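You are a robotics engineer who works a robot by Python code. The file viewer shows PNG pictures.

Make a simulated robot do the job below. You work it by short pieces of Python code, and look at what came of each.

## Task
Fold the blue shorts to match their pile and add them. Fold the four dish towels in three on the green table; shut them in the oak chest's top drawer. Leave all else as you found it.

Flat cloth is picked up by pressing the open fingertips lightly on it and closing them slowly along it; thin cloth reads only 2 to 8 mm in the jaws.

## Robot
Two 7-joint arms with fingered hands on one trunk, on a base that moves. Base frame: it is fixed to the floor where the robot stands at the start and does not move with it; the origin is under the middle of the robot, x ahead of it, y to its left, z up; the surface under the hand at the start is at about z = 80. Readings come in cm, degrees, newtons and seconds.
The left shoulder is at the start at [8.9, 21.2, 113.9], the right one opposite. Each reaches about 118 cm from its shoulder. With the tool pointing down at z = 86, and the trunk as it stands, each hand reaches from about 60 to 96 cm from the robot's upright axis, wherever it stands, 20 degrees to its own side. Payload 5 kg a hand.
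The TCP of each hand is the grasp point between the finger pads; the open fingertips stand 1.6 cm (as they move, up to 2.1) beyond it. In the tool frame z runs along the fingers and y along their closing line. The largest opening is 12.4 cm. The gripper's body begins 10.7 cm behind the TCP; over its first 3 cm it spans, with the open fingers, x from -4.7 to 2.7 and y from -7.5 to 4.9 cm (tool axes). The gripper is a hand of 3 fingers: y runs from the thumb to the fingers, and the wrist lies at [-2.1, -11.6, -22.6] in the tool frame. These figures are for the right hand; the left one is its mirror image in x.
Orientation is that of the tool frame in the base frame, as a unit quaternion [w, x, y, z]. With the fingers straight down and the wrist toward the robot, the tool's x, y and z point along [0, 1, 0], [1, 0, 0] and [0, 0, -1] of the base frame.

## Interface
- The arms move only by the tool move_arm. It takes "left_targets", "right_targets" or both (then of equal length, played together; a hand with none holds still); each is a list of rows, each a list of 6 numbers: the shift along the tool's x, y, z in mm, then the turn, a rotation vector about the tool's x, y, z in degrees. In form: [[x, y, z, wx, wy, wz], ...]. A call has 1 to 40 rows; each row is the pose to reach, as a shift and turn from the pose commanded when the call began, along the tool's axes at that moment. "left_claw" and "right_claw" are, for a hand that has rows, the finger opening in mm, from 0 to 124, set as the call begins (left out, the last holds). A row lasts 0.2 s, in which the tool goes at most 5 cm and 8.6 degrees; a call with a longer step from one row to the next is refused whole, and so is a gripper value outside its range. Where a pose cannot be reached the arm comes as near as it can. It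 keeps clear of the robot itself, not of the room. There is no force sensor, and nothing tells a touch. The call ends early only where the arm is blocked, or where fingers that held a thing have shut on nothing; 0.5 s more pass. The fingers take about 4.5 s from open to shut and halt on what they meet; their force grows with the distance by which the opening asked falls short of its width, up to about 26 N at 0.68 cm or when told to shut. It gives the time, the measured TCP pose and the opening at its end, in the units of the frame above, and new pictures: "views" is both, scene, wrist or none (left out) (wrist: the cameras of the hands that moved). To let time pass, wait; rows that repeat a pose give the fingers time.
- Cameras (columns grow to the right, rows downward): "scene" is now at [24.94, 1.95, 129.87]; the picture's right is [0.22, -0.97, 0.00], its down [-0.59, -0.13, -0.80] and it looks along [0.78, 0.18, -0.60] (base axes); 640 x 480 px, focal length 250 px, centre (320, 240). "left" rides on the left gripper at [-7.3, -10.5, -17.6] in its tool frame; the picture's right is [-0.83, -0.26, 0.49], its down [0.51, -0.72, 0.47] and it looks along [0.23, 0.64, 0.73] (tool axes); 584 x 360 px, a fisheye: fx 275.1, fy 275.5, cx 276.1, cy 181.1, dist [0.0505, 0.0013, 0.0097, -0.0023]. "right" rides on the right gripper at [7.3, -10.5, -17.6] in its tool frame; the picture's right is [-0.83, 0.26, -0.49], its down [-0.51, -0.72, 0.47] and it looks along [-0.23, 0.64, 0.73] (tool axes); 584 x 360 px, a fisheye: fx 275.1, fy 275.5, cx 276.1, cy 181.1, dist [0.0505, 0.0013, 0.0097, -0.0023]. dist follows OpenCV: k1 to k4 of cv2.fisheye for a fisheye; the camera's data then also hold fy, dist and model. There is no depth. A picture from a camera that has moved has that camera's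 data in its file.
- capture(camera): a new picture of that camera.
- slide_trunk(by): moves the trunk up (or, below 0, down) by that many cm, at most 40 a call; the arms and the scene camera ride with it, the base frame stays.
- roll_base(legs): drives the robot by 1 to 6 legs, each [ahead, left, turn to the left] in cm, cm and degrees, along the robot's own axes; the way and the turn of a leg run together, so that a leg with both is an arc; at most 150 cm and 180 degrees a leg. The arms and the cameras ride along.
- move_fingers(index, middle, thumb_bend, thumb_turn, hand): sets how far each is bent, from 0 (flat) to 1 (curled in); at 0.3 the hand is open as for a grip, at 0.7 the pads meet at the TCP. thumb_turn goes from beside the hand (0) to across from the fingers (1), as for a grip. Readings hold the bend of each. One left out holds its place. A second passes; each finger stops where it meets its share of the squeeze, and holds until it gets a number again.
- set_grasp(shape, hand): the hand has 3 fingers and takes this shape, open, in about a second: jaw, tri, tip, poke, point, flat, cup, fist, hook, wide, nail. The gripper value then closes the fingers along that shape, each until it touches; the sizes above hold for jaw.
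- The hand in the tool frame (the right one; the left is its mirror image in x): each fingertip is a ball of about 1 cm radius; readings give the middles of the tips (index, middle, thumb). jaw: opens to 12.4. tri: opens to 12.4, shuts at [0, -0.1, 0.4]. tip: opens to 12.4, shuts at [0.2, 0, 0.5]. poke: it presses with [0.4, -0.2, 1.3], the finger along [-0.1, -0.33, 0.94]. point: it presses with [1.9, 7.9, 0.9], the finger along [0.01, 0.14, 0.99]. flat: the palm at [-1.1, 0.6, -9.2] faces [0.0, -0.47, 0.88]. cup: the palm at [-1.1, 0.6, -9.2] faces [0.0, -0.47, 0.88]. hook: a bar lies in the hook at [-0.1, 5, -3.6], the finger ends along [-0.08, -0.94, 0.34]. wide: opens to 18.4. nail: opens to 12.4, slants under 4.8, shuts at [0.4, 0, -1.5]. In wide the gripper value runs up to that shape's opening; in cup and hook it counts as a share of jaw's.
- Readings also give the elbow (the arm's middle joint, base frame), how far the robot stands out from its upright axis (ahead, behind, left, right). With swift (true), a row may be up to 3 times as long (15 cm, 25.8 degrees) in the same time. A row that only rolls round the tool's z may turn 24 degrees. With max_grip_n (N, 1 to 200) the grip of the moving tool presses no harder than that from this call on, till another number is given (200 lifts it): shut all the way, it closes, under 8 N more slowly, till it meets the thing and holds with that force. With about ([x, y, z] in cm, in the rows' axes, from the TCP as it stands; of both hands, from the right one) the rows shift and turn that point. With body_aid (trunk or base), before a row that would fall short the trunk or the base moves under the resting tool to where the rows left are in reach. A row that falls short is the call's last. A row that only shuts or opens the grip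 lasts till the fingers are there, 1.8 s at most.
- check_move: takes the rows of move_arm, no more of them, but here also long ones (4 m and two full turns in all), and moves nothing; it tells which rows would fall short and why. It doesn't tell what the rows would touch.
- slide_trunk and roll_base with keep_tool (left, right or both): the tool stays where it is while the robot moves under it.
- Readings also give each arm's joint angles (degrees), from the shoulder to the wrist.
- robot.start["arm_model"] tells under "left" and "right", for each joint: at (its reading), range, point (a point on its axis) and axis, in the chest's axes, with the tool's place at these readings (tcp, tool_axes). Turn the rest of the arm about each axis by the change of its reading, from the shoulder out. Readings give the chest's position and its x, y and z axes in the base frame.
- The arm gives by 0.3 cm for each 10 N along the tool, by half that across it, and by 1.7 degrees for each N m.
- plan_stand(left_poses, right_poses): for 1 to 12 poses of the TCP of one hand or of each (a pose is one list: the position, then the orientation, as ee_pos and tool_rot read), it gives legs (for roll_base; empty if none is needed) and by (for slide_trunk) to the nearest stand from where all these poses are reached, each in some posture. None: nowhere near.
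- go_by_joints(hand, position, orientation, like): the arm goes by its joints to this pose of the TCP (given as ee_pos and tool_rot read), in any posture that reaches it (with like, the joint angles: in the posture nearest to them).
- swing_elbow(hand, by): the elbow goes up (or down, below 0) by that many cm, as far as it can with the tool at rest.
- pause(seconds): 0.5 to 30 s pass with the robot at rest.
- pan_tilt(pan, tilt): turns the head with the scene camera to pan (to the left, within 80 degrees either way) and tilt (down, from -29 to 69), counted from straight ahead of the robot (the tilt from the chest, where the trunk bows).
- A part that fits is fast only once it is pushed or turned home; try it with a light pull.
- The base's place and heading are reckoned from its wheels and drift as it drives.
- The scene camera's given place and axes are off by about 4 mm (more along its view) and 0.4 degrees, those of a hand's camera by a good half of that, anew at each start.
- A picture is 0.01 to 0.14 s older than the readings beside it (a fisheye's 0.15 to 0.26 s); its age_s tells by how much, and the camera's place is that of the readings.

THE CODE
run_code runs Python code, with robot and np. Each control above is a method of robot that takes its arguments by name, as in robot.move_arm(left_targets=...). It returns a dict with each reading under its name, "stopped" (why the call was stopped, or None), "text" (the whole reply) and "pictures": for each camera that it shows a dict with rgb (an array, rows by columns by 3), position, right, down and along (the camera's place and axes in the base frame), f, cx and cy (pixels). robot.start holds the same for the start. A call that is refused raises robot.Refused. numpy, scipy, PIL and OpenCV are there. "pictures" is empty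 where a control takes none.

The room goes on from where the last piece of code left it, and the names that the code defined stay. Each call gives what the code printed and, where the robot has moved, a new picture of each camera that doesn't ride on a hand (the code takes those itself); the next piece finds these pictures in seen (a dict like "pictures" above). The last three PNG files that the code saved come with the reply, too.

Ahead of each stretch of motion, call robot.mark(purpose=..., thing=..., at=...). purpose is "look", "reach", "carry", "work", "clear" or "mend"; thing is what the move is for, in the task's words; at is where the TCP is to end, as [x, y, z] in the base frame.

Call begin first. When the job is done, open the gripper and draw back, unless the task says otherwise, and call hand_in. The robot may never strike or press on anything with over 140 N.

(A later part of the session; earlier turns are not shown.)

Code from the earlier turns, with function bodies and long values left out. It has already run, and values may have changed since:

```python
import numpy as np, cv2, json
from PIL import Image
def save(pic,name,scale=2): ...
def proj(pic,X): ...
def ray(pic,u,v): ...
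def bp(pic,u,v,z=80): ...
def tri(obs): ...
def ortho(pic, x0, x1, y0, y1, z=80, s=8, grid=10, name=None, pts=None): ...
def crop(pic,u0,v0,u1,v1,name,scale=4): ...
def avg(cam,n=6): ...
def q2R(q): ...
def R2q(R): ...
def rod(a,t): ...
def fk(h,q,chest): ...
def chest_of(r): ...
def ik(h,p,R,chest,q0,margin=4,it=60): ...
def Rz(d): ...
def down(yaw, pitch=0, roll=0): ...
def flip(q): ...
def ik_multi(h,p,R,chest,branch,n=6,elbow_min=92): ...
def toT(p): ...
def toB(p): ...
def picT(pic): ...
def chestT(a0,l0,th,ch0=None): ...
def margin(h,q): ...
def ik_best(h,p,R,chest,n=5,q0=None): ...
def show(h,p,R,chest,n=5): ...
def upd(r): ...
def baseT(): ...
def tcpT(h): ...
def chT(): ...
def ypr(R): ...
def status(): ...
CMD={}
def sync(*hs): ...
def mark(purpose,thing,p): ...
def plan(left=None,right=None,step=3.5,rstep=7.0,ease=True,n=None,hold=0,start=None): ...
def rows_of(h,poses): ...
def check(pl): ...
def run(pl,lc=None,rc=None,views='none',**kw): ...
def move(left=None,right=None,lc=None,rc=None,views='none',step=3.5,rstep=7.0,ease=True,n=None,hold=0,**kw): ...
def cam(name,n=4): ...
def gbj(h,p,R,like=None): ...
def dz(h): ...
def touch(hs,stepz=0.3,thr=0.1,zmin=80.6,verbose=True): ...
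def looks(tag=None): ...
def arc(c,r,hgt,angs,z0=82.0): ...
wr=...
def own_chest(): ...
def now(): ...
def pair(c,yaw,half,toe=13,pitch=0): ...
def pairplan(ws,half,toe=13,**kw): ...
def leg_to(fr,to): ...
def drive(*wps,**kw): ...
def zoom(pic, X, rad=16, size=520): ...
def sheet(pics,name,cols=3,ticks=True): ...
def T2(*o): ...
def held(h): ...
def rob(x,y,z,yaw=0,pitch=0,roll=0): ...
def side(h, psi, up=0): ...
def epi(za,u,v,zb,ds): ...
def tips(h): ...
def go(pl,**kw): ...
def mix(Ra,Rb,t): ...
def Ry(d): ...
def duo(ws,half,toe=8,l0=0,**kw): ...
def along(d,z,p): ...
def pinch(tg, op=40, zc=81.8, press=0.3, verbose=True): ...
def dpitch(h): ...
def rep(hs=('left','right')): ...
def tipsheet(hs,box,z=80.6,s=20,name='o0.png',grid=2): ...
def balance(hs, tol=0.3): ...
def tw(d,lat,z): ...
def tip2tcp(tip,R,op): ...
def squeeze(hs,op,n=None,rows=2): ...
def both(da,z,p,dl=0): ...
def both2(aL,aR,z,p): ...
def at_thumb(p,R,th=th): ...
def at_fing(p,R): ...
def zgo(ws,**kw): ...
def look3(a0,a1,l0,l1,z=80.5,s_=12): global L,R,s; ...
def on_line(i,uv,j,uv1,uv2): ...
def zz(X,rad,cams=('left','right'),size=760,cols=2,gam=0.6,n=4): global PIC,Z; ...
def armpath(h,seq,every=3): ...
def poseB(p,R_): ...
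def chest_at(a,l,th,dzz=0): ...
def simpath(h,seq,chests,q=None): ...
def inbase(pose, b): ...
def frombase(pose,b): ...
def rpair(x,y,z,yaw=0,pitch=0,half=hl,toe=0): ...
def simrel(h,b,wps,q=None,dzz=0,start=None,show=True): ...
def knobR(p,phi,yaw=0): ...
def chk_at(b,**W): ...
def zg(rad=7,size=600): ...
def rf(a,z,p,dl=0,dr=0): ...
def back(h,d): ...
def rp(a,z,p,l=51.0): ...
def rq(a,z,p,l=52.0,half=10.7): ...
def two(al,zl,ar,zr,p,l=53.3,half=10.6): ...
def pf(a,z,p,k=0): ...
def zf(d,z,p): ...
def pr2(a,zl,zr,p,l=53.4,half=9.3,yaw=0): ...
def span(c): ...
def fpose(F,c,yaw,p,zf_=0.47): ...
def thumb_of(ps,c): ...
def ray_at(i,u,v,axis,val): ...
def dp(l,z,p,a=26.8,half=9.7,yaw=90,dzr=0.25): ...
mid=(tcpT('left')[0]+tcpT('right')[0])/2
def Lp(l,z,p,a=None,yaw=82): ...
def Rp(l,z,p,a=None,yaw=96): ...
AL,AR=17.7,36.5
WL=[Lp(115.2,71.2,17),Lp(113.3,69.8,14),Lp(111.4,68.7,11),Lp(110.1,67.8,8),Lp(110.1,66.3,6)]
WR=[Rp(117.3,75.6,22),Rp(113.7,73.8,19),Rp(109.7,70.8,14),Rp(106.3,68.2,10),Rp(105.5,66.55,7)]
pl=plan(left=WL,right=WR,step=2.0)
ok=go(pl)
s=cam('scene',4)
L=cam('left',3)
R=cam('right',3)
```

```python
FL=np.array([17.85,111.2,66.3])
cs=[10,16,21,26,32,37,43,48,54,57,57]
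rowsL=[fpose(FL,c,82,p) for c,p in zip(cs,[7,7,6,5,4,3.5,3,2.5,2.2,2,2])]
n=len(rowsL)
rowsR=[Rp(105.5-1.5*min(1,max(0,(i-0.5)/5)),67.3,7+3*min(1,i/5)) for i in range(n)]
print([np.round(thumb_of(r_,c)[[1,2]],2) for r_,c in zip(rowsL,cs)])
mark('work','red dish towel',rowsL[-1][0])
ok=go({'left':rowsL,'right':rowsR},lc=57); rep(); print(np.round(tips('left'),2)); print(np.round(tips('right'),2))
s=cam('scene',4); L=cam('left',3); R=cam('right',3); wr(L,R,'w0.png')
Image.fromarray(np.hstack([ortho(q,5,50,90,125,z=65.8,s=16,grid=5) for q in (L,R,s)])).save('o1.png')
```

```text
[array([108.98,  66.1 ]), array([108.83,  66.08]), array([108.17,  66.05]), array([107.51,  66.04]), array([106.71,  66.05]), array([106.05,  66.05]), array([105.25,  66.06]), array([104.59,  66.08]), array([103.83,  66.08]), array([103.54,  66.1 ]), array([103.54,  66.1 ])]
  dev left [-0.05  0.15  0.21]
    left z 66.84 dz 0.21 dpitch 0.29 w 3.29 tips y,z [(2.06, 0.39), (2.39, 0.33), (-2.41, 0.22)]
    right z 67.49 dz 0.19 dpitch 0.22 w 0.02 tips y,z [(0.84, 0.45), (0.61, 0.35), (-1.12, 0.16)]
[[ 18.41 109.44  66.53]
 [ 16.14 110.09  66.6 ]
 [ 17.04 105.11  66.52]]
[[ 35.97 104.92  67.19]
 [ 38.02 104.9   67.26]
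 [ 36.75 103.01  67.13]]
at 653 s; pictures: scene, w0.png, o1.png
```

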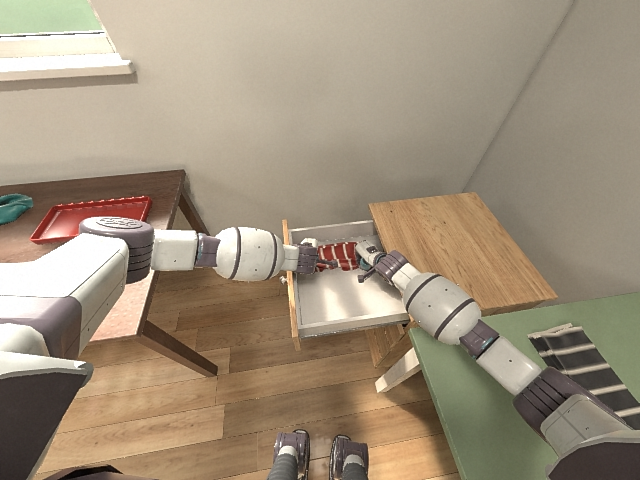

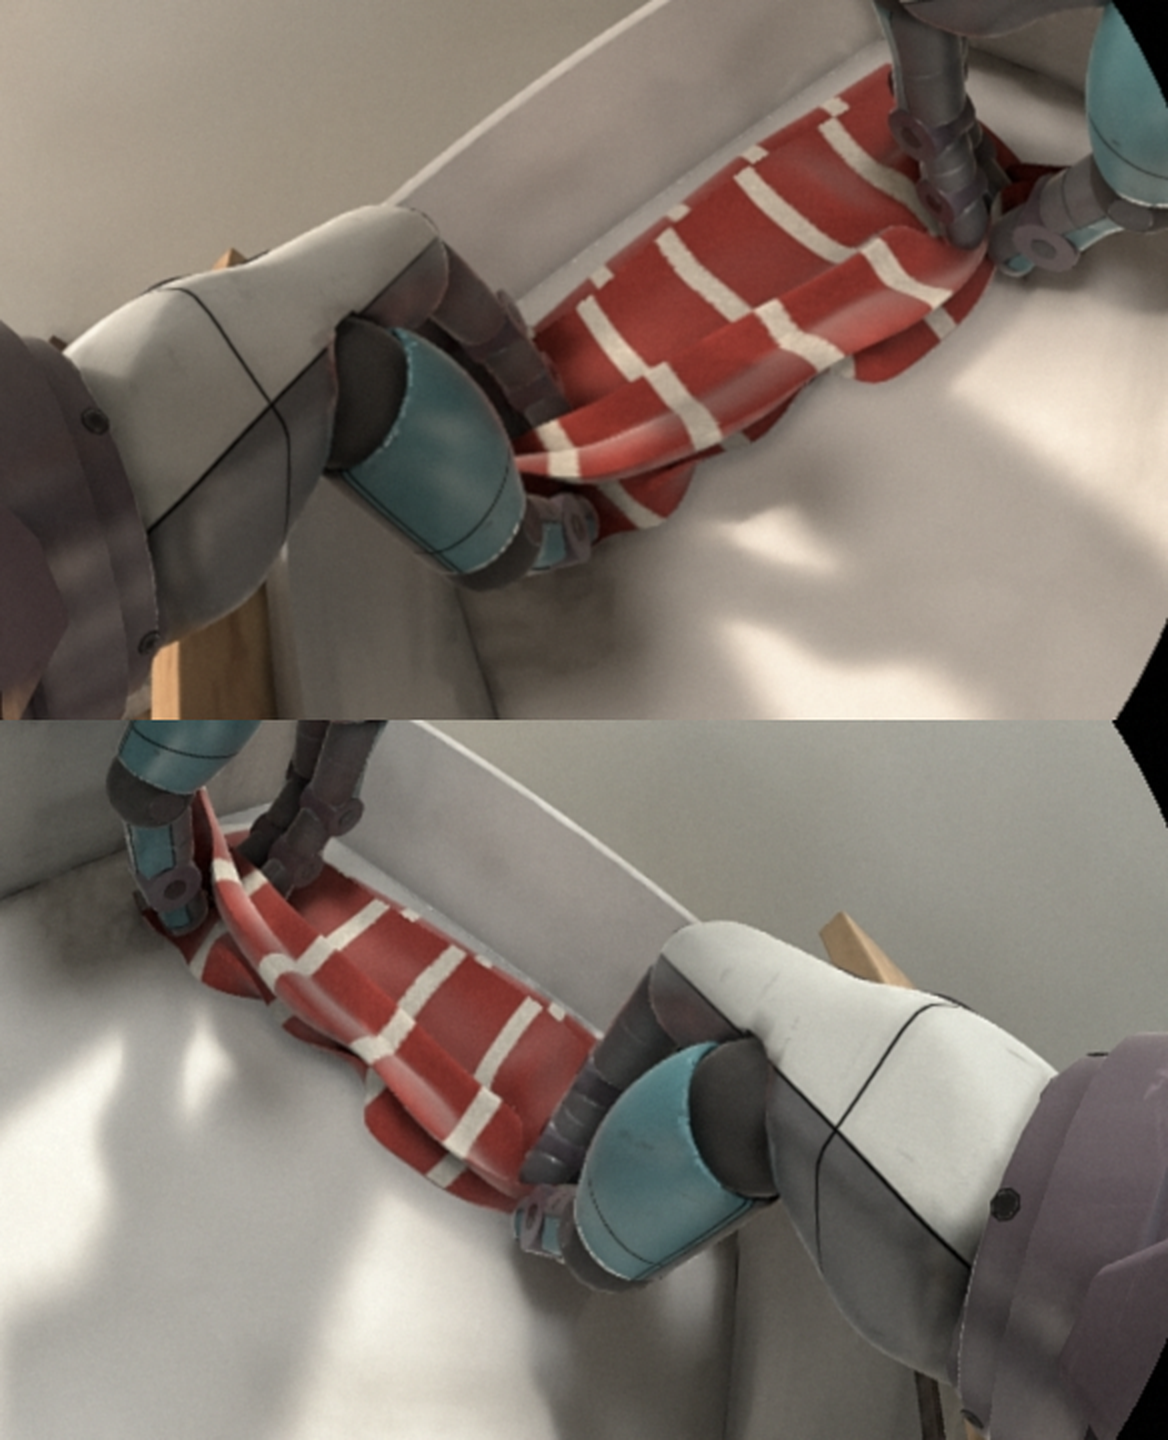

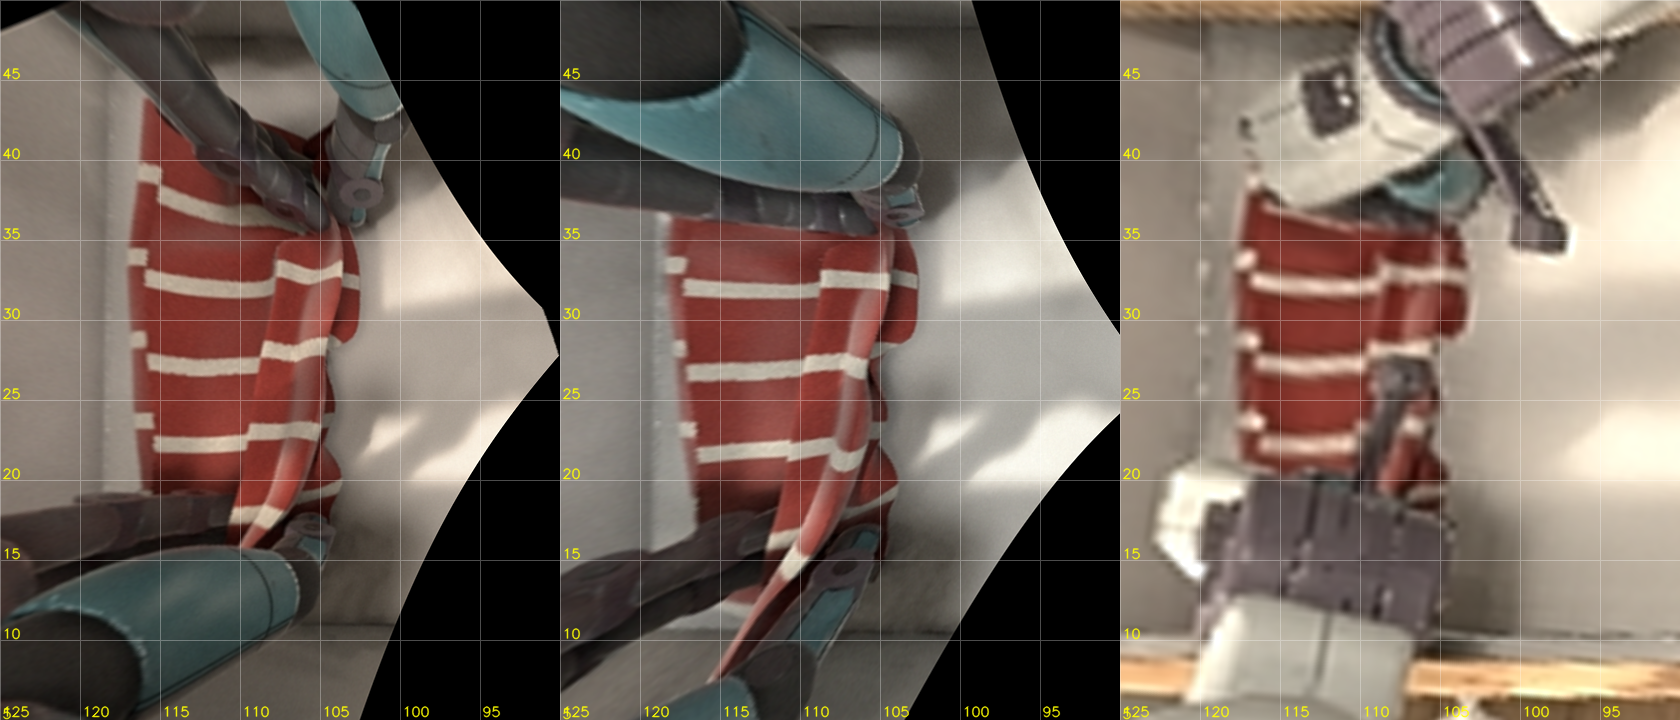

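```python
pL=CMD['left'][0].copy(); pR=CMD['right'][0].copy()
rowsL=[(pL+[0,-0.9*min(1,(i+1)/5),0.22],down(82,2+2*min(1,(i+1)/5))) for i in range(7)]
rowsR=[(pR+[0,-1.0*min(1,(i+1)/7),0.35+0.3*min(1,(i+1)/7)],down(96,10)) for i in range(7)]
mark('clear','red dish towel',rowsL[-1][0])
ok=go({'left':rowsL,'right':rowsR},lc=60,rc=38); rep(); print(np.round(tips('left'),2)); print(np.round(tips('right'),2))
s=cam('scene',4); L=cam('left',3); R=cam('right',3); wr(L,R,'w0.png')
```

```text
dev left [-0.02  0.12  0.29]
    left z 67.14 dz 0.29 dpitch -0.21 w 6.18 tips y,z [(3.95, 0.44), (4.03, 0.5), (-4.14, 0.38)]
    right z 68.04 dz 0.09 dpitch 0.11 w 3.82 tips y,z [(2.85, 0.5), (2.91, 0.54), (-2.98, 0.3)]
[[ 18.68 110.39  66.96]
 [ 16.26 110.82  66.91]
 [ 16.71 102.51  66.49]]
[[ 35.41 105.77  68.04]
 [ 37.68 106.07  68.03]
 [ 36.85 100.11  67.22]]
at 655 s; pictures: scene, w0.png
```

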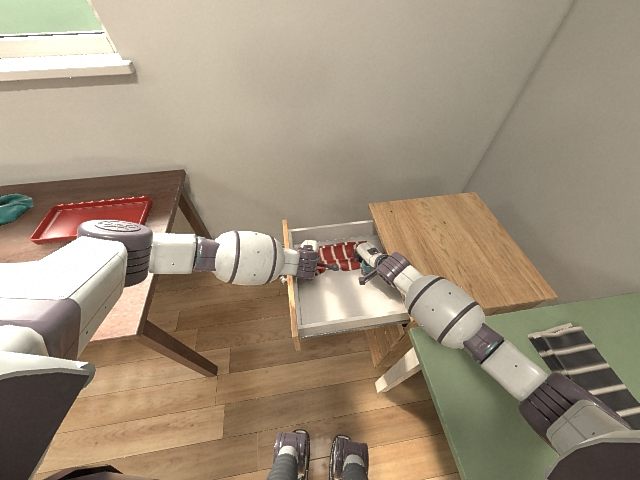

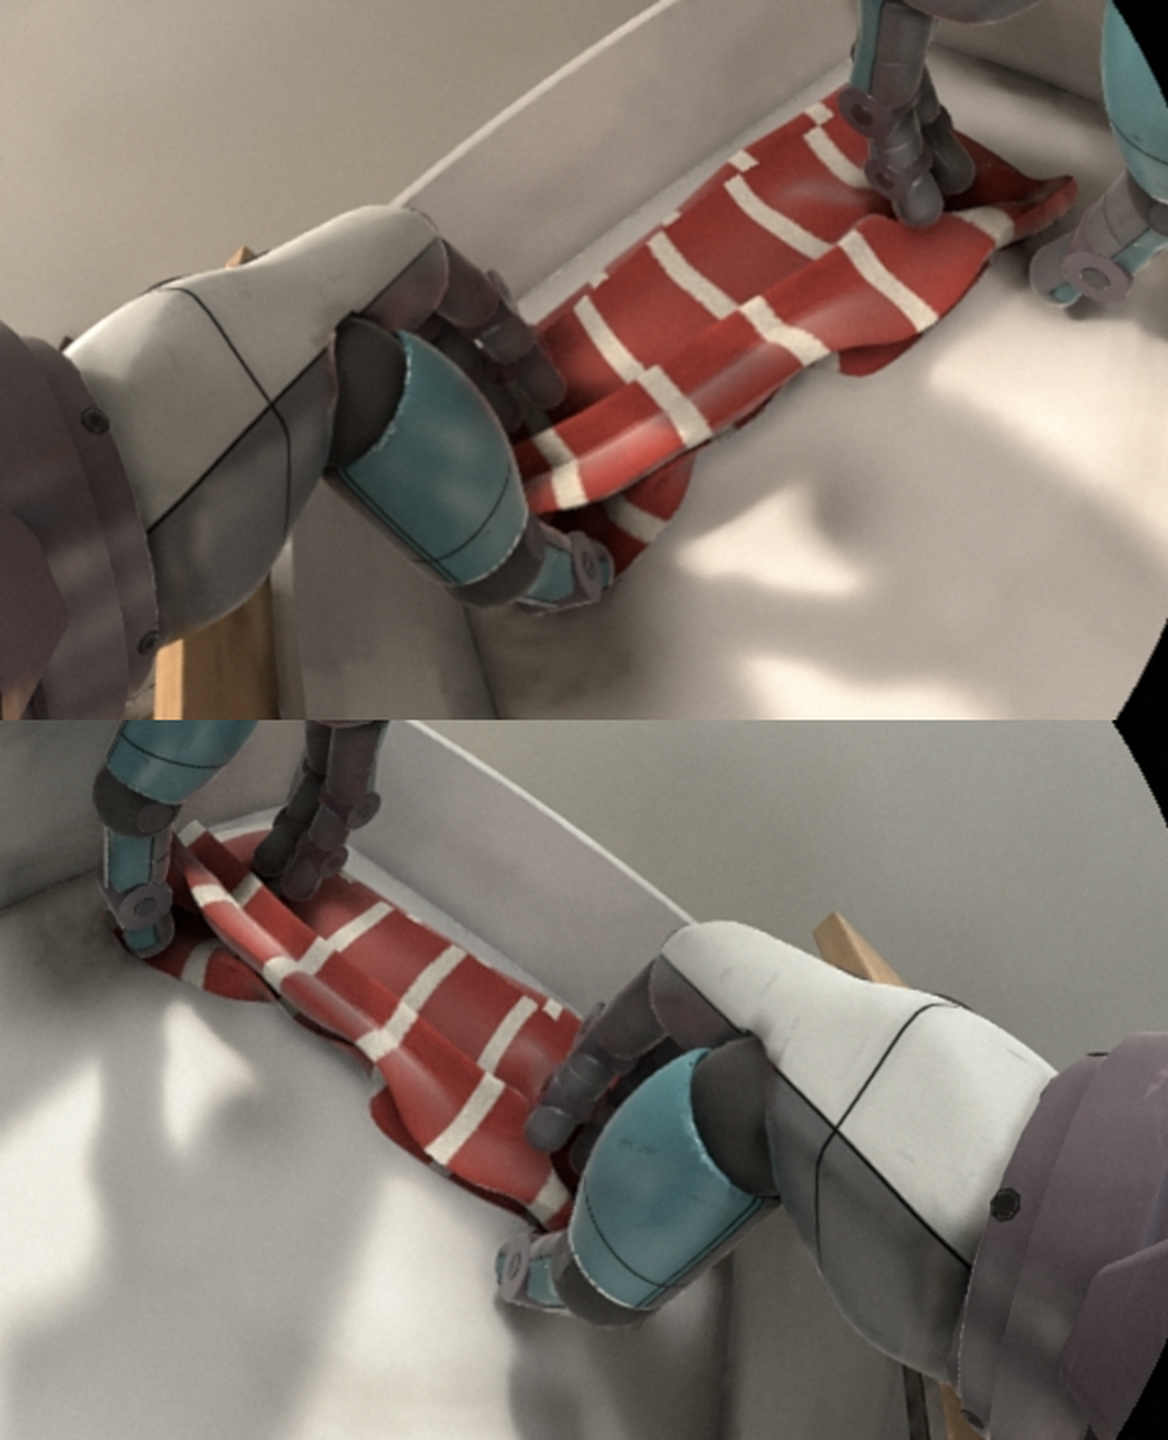

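```python
sync()
WL=[Lp(105.8,68.8,5),Lp(104,77,8,a=17.5)]; WR=[Rp(102.6,69.8,10),Rp(102.5,77,10,a=36.5,yaw=98)]
mark('clear','red dish towel',[27,103.3,77])
ok=go(plan(left=WL,right=WR,step=2.5),lc=53,rc=53)
s=cam('scene',4); L=cam('left',4); R=cam('right',4); wr(L,R,'w0.png')
Image.fromarray(np.hstack([ortho(q,5,50,90,125,z=66.3,s=16,grid=5) for q in (L,R,s)])).save('o1.png')
```

```text
dev left [ 0.03 -0.1  -0.36]
at 657 s; pictures: scene, w0.png, o1.png
```

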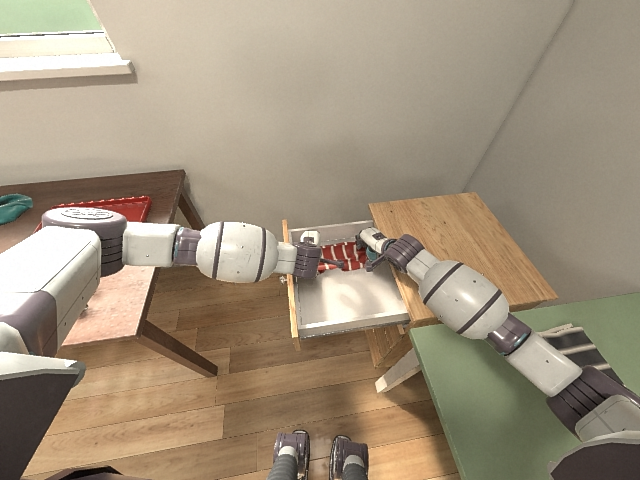

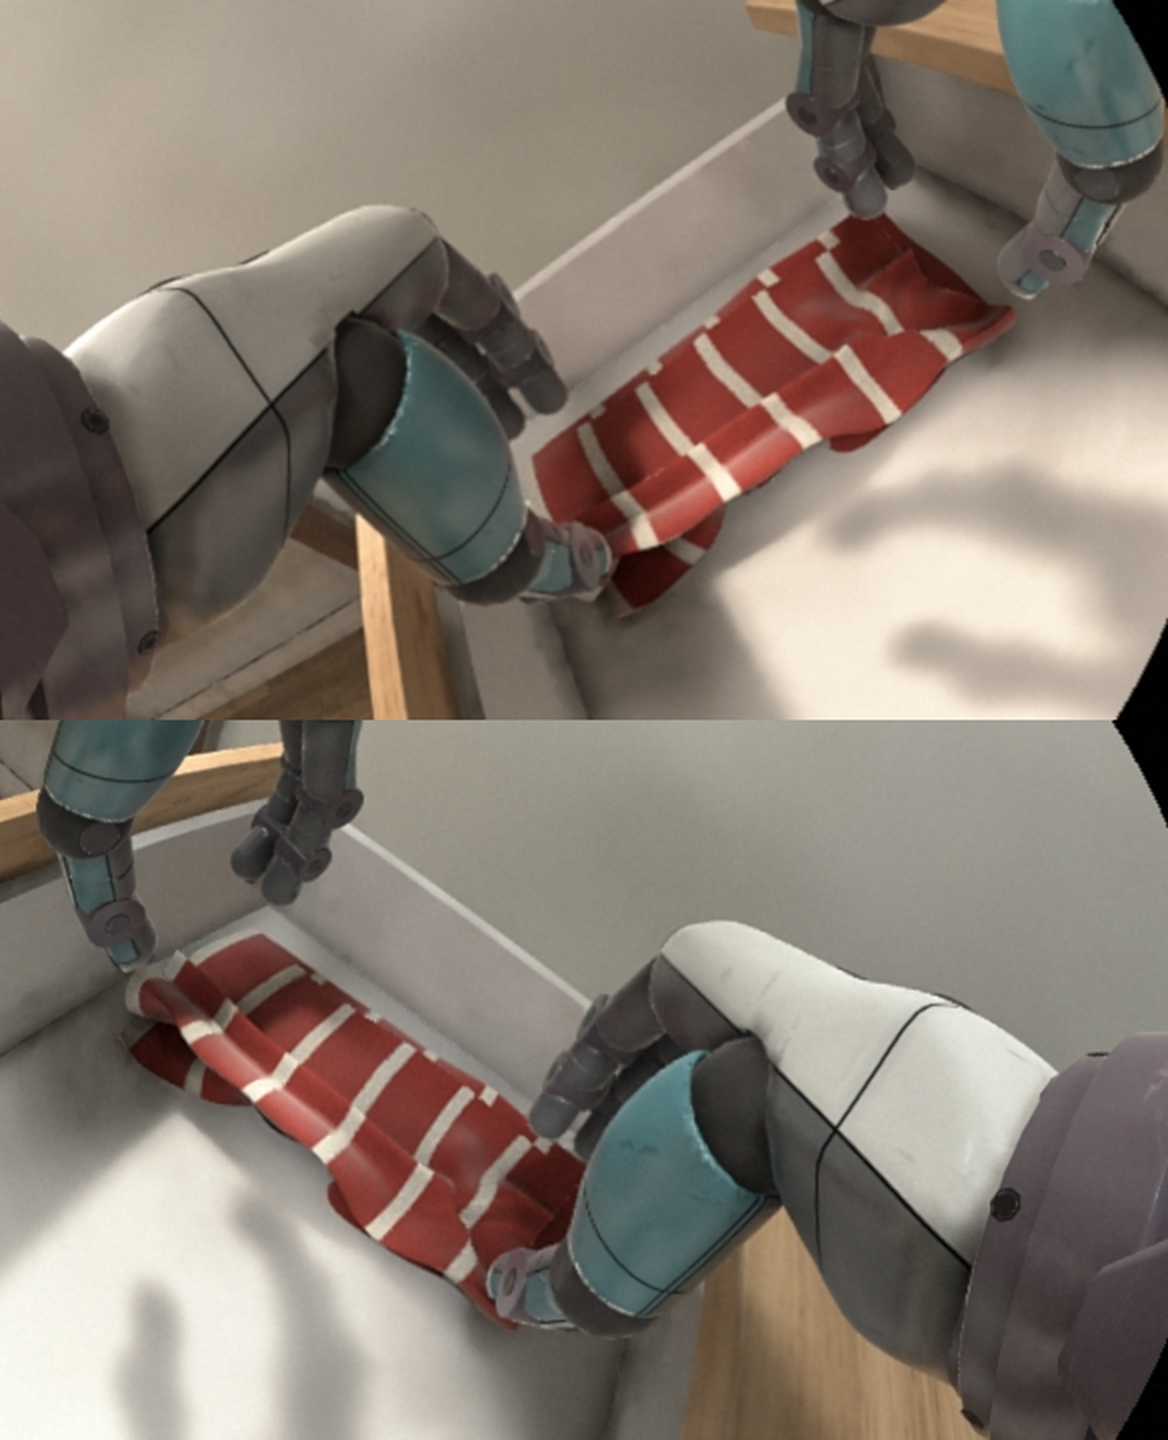

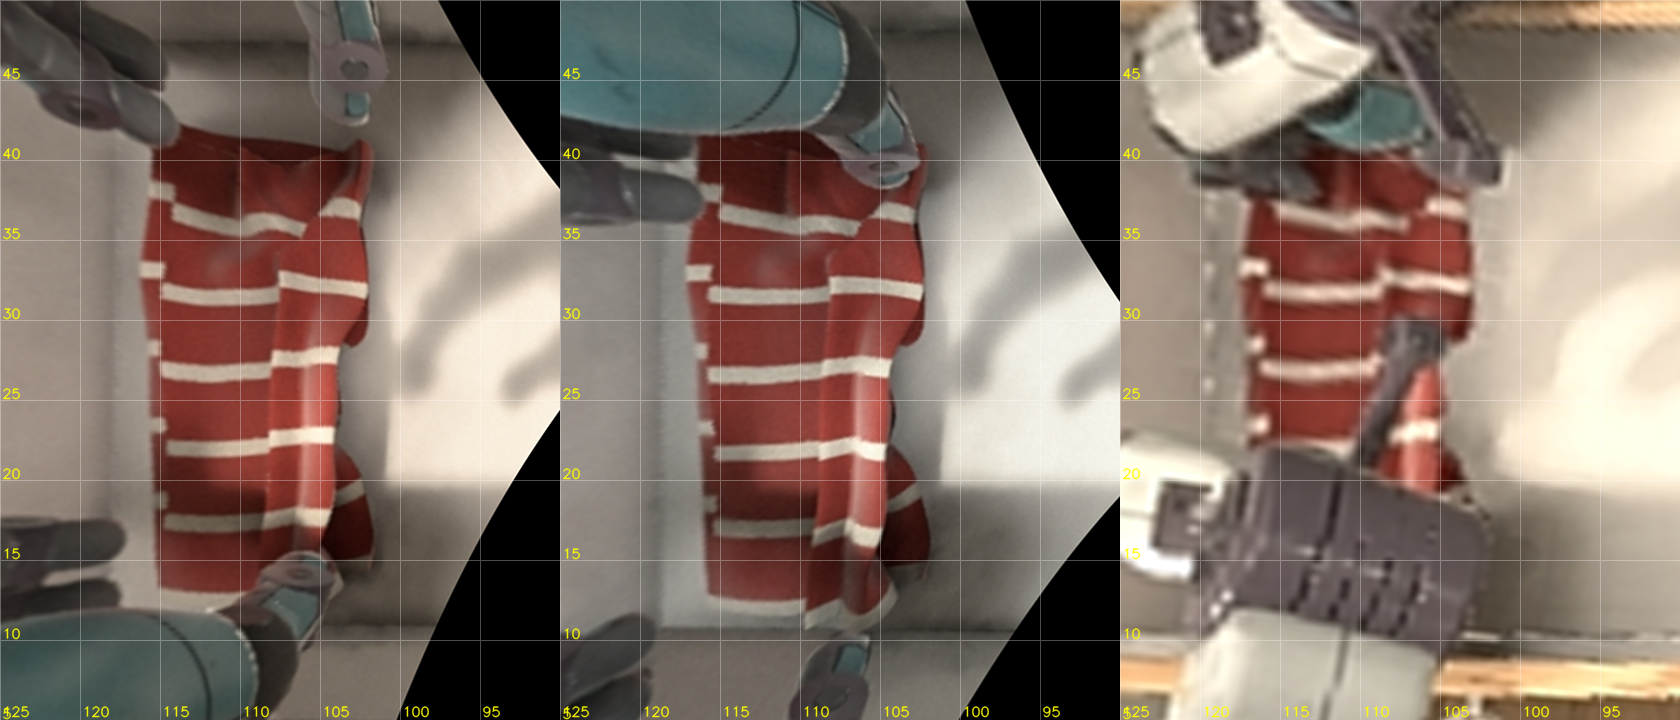

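```python
A=np.array([15,106,67.]);B=np.array([38,106,67.]);C=np.array([26,106,67.])
zz([A,A,C,C,B,B],7,cams=('left','right')*3,size=600,cols=2)
```

```text
at 657 s; pictures: z.png
```

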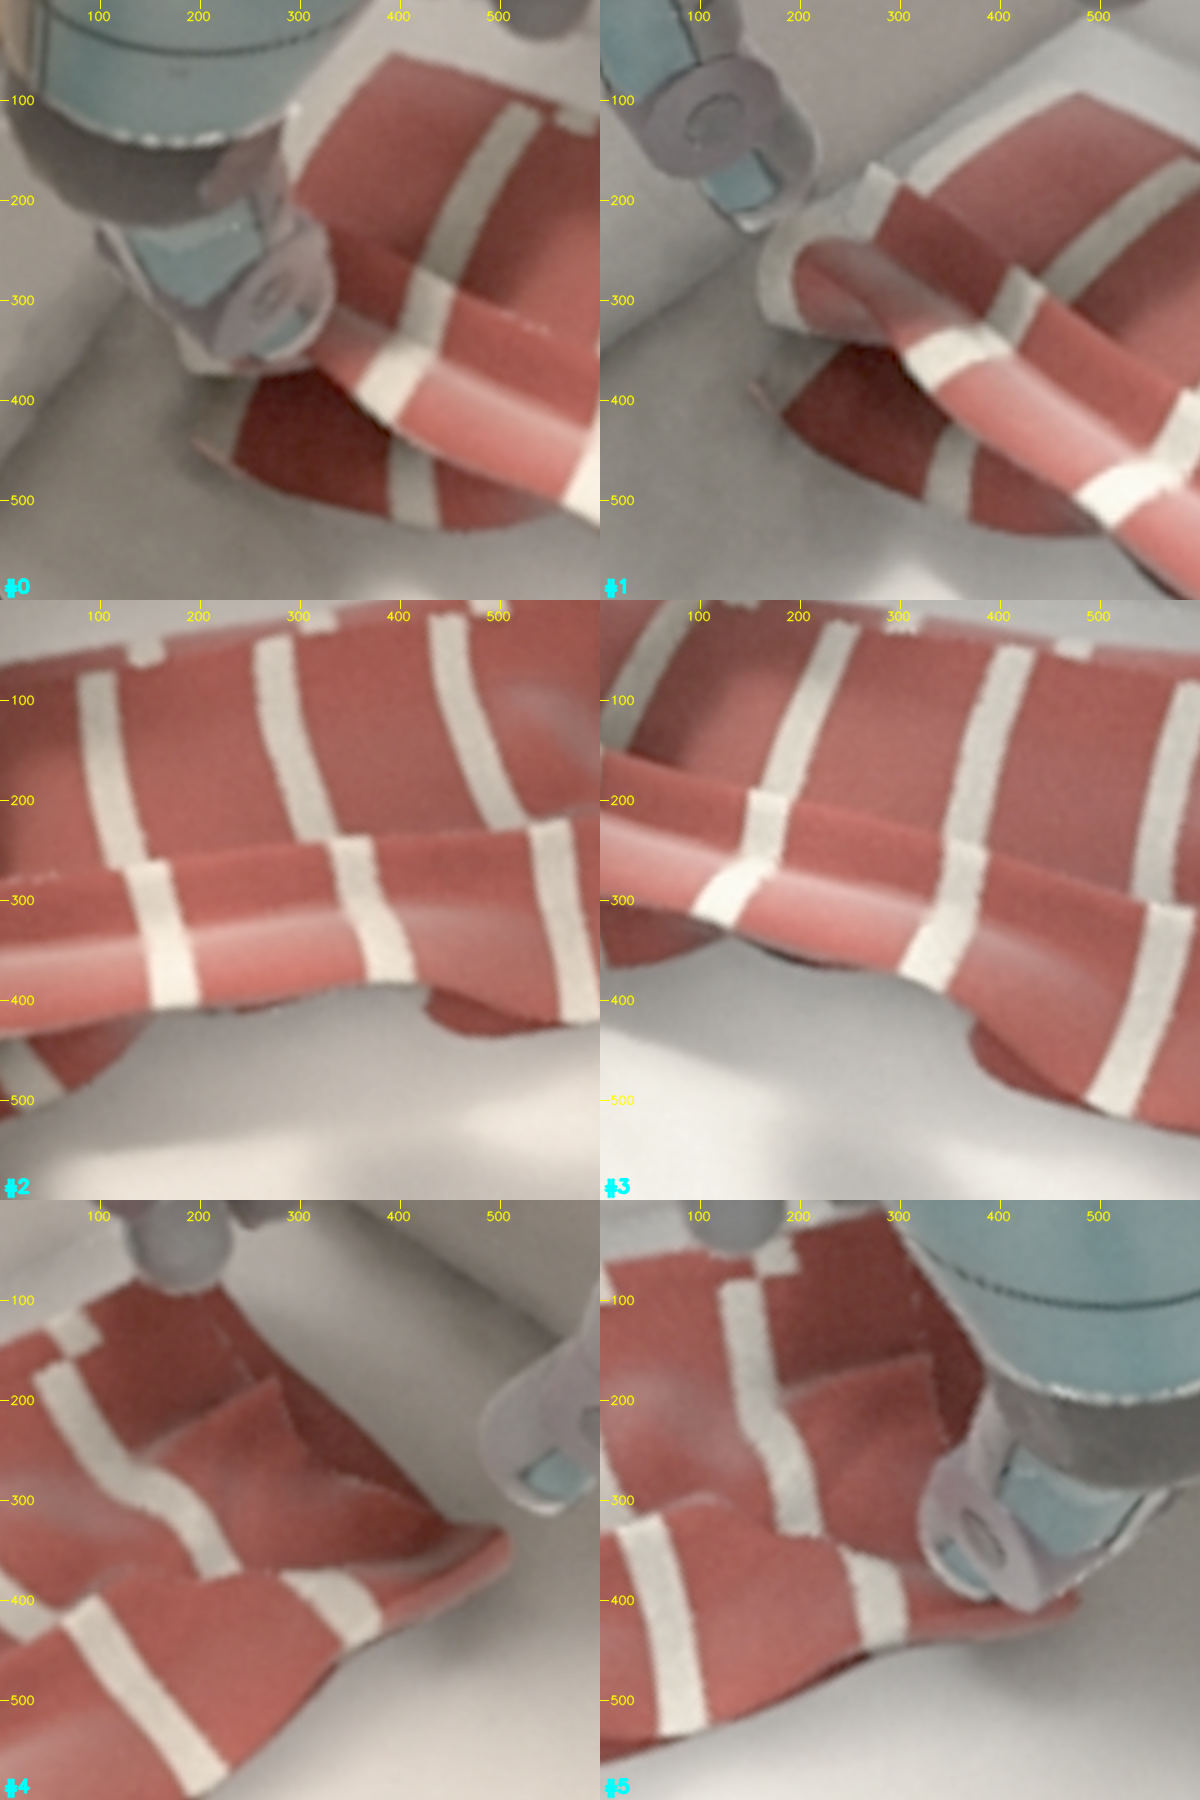

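```python
print('stripe1'); T2((0,435,277),(1,430,277)); T2((0,412,350),(1,395,338)); T2((0,378,408),(1,322,372)); T2((0,522,110),(1,590,165)); T2((0,415,523),(1,345,512)); T2((0,195,440),(1,153,385))
print('stripe2'); T2((2,145,262),(3,168,192)); T2((2,163,330),(3,158,268)); T2((2,176,406),(3,113,320)); T2((2,98,73),(3,243,27))
print('stripe3'); T2((2,352,237),(3,368,246)); T2((2,392,380),(3,322,382)); T2((2,272,38),(3,417,48))
print('stripe4'); T2((4,80,403),(5,42,318)); T2((4,207,582),(5,85,533)); 
print('stripe5'); T2((4,312,373),(5,265,350)); T2((4,362,437),(5,285,447)); T2((4,277,180),(5,330,155)); T2((4,53,170),(5,138,82))
```

```text
stripe1
[ 18.  106.6  69.2] [[4.2, -6.0], [-5.3, 5.1]]
[ 18.2 105.2  68.5] [[6.2, -8.3], [-7.9, 6.8]]
[ 18.4 102.8  69.8] [[3.4, -4.6], [-4.3, 3.8]]
[ 17.6 113.7  67.5] [[3.9, -6.0], [-5.0, 5.3]]
[ 19.7 102.1  67. ] [[2.4, -3.3], [-3.2, 2.7]]
[ 14.9 101.3  67.9] [[2.2, -2.8], [-2.8, 2.2]]
stripe2
[ 22.6 106.6  68.9] [[0.4, -6.4], [-2.7, 5.6]]
[ 22.8 105.3  67.8] [[0.1, -2.2], [-0.9, 1.9]]
[ 22.8 102.7  69.3] [[0.4, -5.8], [-2.6, 4.9]]
[ 22.1 113.6  67.6] [[0.3, -6.6], [-2.5, 5.9]]
stripe3
[ 27.3 106.7  68.5] [[0.4, -5.9], [-2.6, 5.4]]
[ 27.4 102.8  68.7] [[0.4, -5.9], [-2.7, 5.3]]
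[ 26.8 114.   67.7] [[0.7, -8.4], [-3.5, 7.7]]
stripe4
[ 32.2 106.7  67.9] [[-3.0, -7.7], [0.5, 7.9]]
[ 31.7 102.1  66.7] [[-1.3, -2.7], [0.2, 2.9]]
stripe5
[ 36.5 104.1  67.7] [[-4.5, -12.1], [0.6, 12.9]]
[ 36.2 102.2  67.3] [[-1.3, -2.8], [0.3, 3.1]]
[ 40.  109.   67.8] [[-3.3, -10.1], [0.4, 10.7]]
[ 36.4 113.4  67.4] [[-3.6, -11.4], [0.5, 11.6]]
at 657 s; pictures: none, as the robot has not moved
```

```python
sync()
WL=[Lp(106.8,72.6,4,a=19.5),Lp(106.3,70.3,4,a=19.5),Lp(104.9,68.2,3,a=19.5),Lp(103.9,66.9,3,a=19.5)]
mark('work','red dish towel',WL[-1][0])
pl=plan(left=WL,step=1.3,hold=2)
ok=go(pl,lc=26); rep(); print(np.round(tips('left'),2))
A=np.array([16,106,67.]);C=np.array([26,106,67.])
zz([A,A,C,C],8,cams=('left','right')*2,size=600,cols=2)
```

```text
left z 67.02 dz 0.12 dpitch -0.13 w 2.38 tips y,z [(2.25, 0.5), (2.27, 0.51), (-2.31, 0.42)]
    right z 76.91 dz 0.03 dpitch 0.11 w 5.16 tips y,z [(3.6, 0.45), (3.62, 0.52), (-3.76, 0.25)]
[[ 20.54 106.    66.63]
 [ 18.24 106.34  66.62]
 [ 19.16 101.59  66.49]]
at 660 s; pictures: scene, z.png
```

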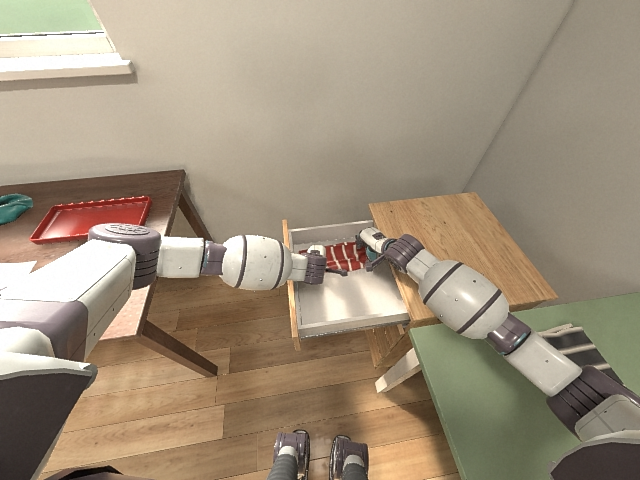

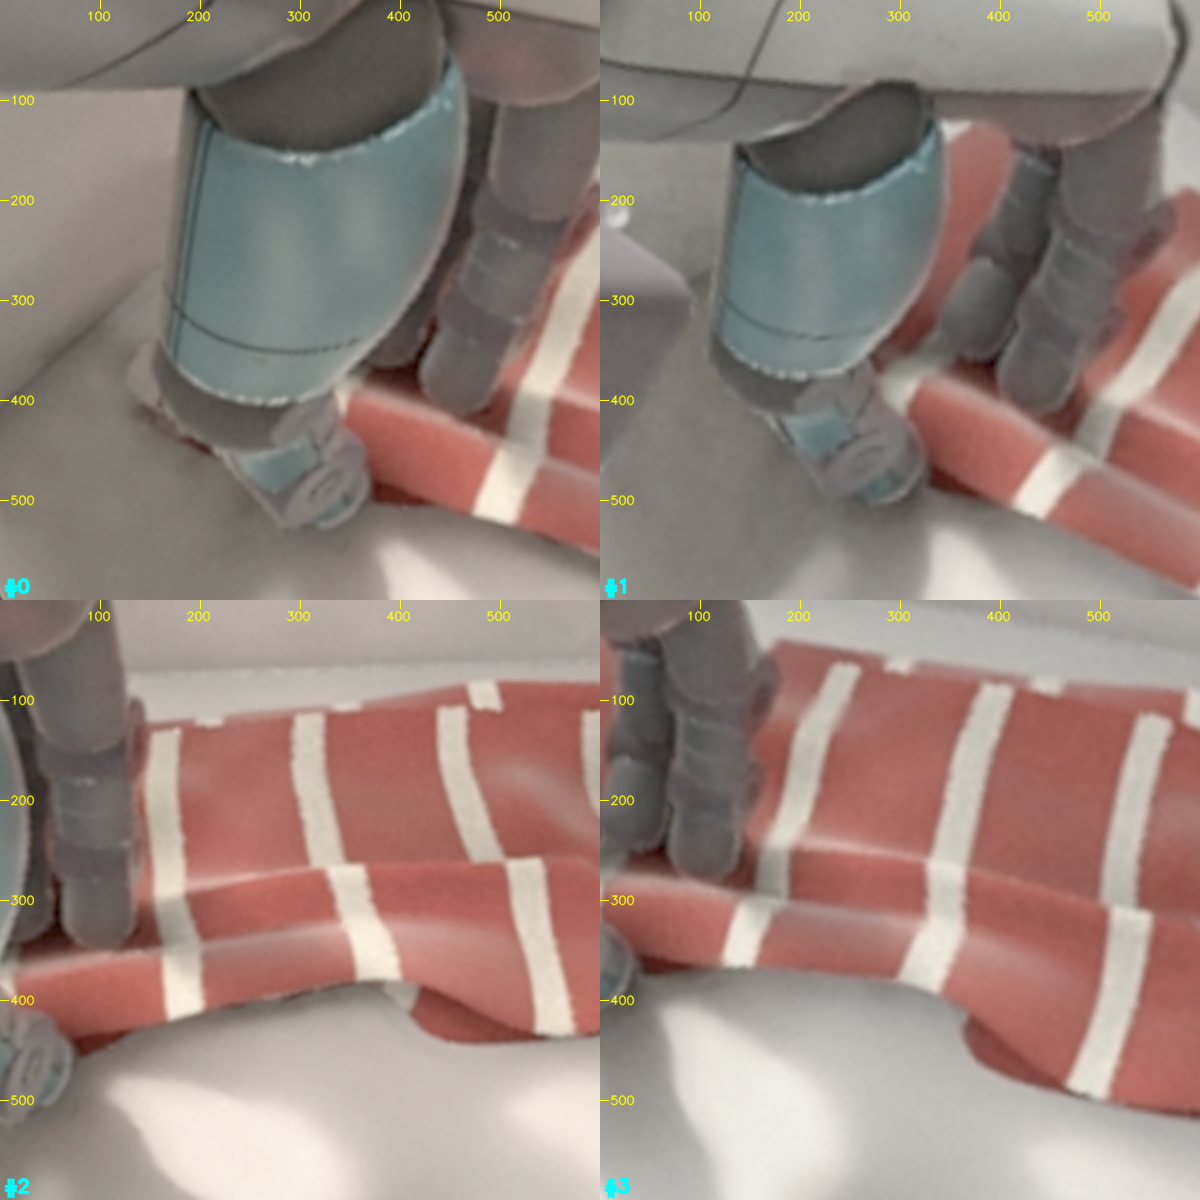

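```python
sync()
WL=[Lp(103.5,69.5,4,a=19.4),Lp(102.5,79,6,a=17.5)]; WR=[Rp(102.5,77.6,10,a=36.5,yaw=98),Rp(102.3,79,8,a=36.5,yaw=98)]
mark('clear','red dish towel',WL[-1][0])
ok=go(plan(left=WL,right=WR,step=2.8),lc=53)
s=cam('scene',4); L=cam('left',4); R=cam('right',4); wr(L,R,'w0.png')
Image.fromarray(np.hstack([ortho(q,5,50,90,125,z=67,s=16,grid=5) for q in (L,R,s)])).save('o1.png')
```

```text
at 662 s; pictures: scene, w0.png, o1.png
```

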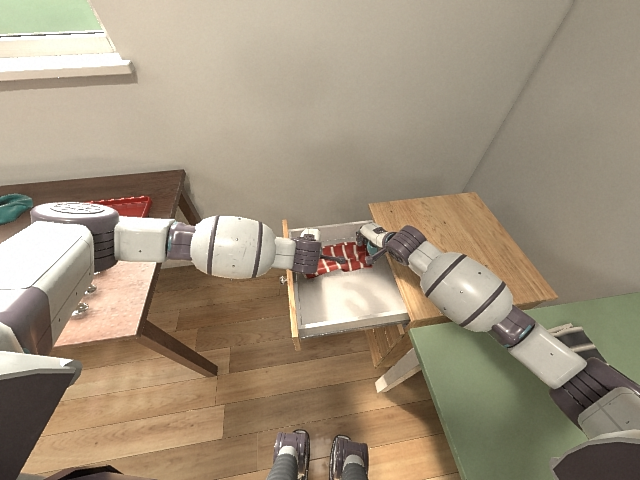

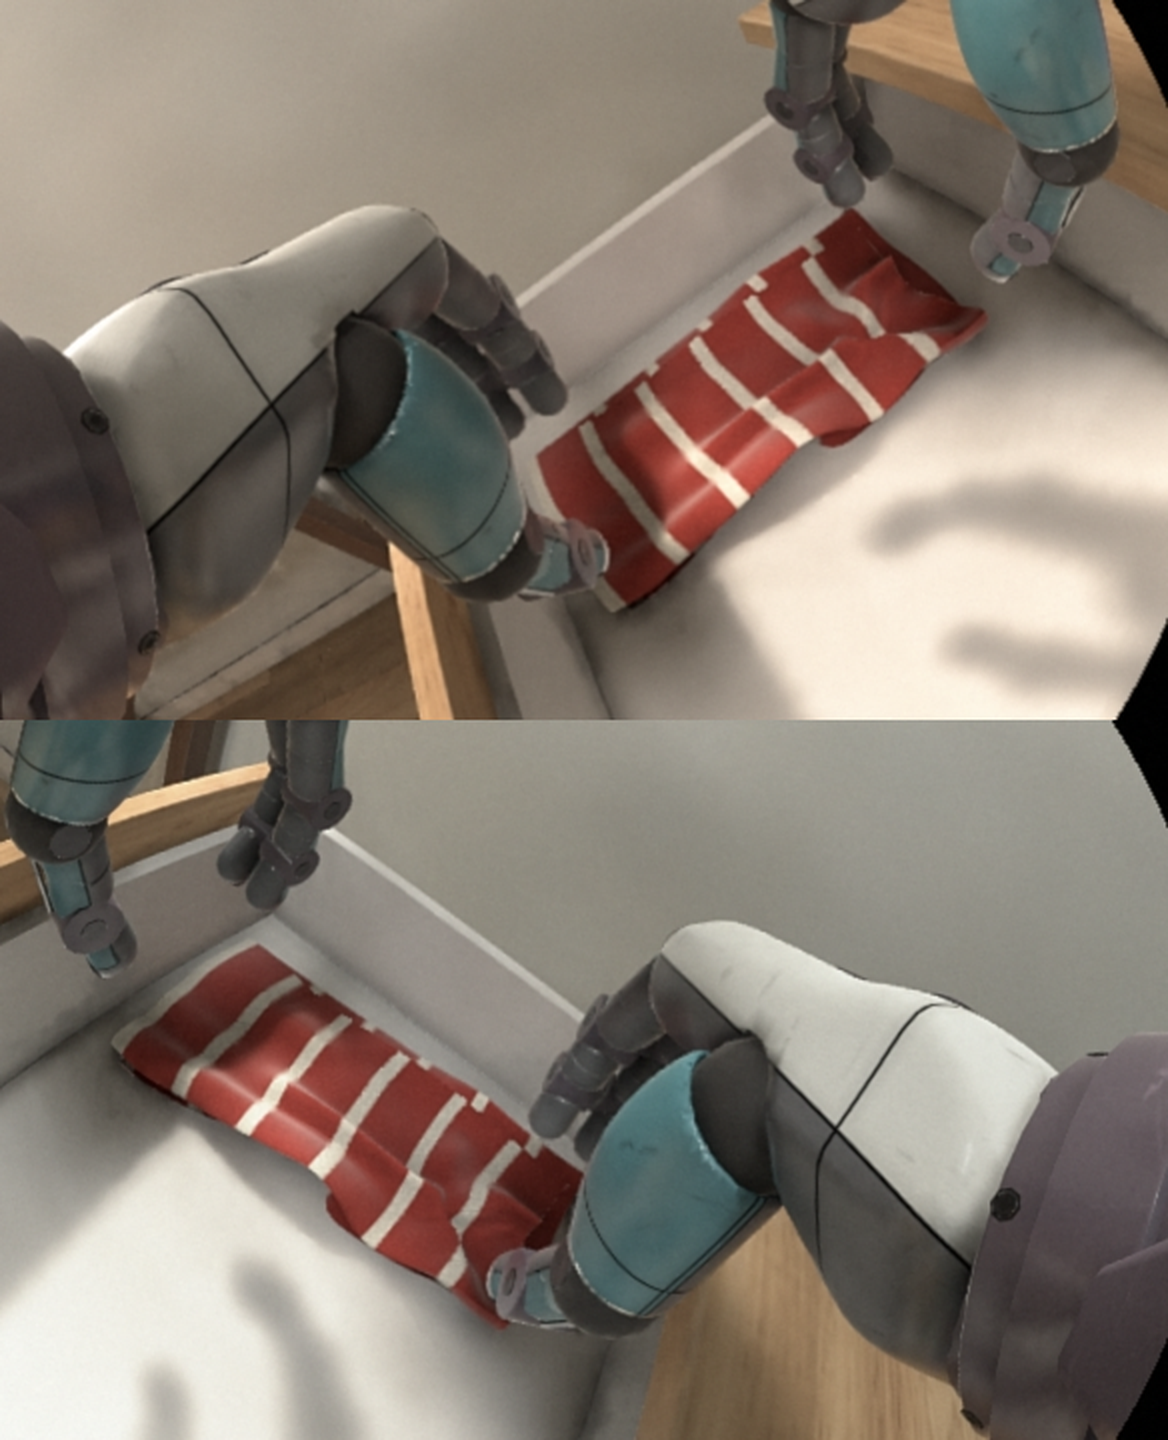

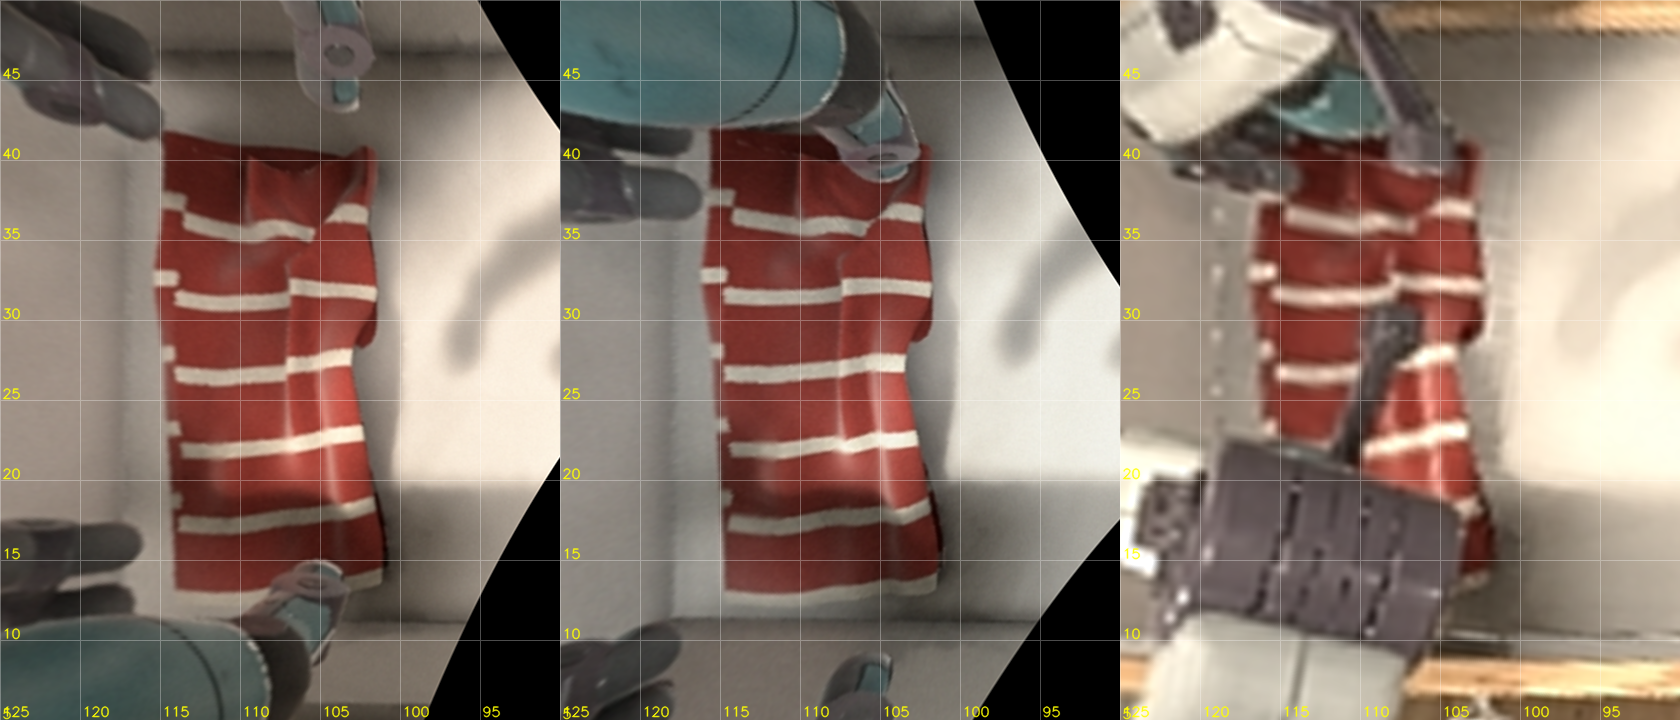

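```python
sync()
WR=[Rp(105.5,74.5,5,a=31.5),Rp(106.2,70.3,4,a=29.8),Rp(104.9,68.6,3,a=29.8),Rp(103.9,67.3,3,a=29.8)]
WL=[Lp(102.3,85,6,a=15),Lp(102.5,89,6,a=14),Lp(102.8,90,6,a=13.6),Lp(103,90.5,6,a=13.4)]
mark('work','red dish towel',WR[-1][0])
pl=plan(left=WL,right=WR,step=1.8,hold=2)
ok=go(pl,rc=26); rep(); print(np.round(tips('right'),2))
if ok:
    sync()
    mark('clear','red dish towel',[32,100,91])
    WR=[Rp(103.5,70,4,a=29.8),Rp(102,80,5,a=31.5),(np.array([32.6,99,91]),down(83,4))]
    WL=[Lp(103,90.6,6,a=13.4),Lp(103.4,90.8,5,a=13,yaw=76),(np.array([13.4,104.1,91]),down(67,4))]
    ok=go(plan(left=WL,right=WR,step=3.2),lc=53,rc=53)
s=cam('scene',4); L=cam('left',4); R=cam('right',4); wr(L,R,'w0.png')
Image.fromarray(np.hstack([ortho(q,5,50,90,125,z=67,s=16,grid=5) for q in (L,R,s)])).save('o1.png')
```

```text
left z 90.54 dz 0.04 dpitch 0.08 w 4.97 tips y,z [(3.53, 0.49), (3.6, 0.41), (-3.68, 0.39)]
    right z 67.36 dz 0.06 dpitch 0.44 w 2.58 tips y,z [(2.31, 0.51), (2.29, 0.52), (-2.4, 0.26)]
[[ 28.75 106.12  66.99]
 [ 31.16 106.35  66.97]
 [ 30.07 101.51  66.96]]
at 667 s; pictures: scene, w0.png, o1.png
```

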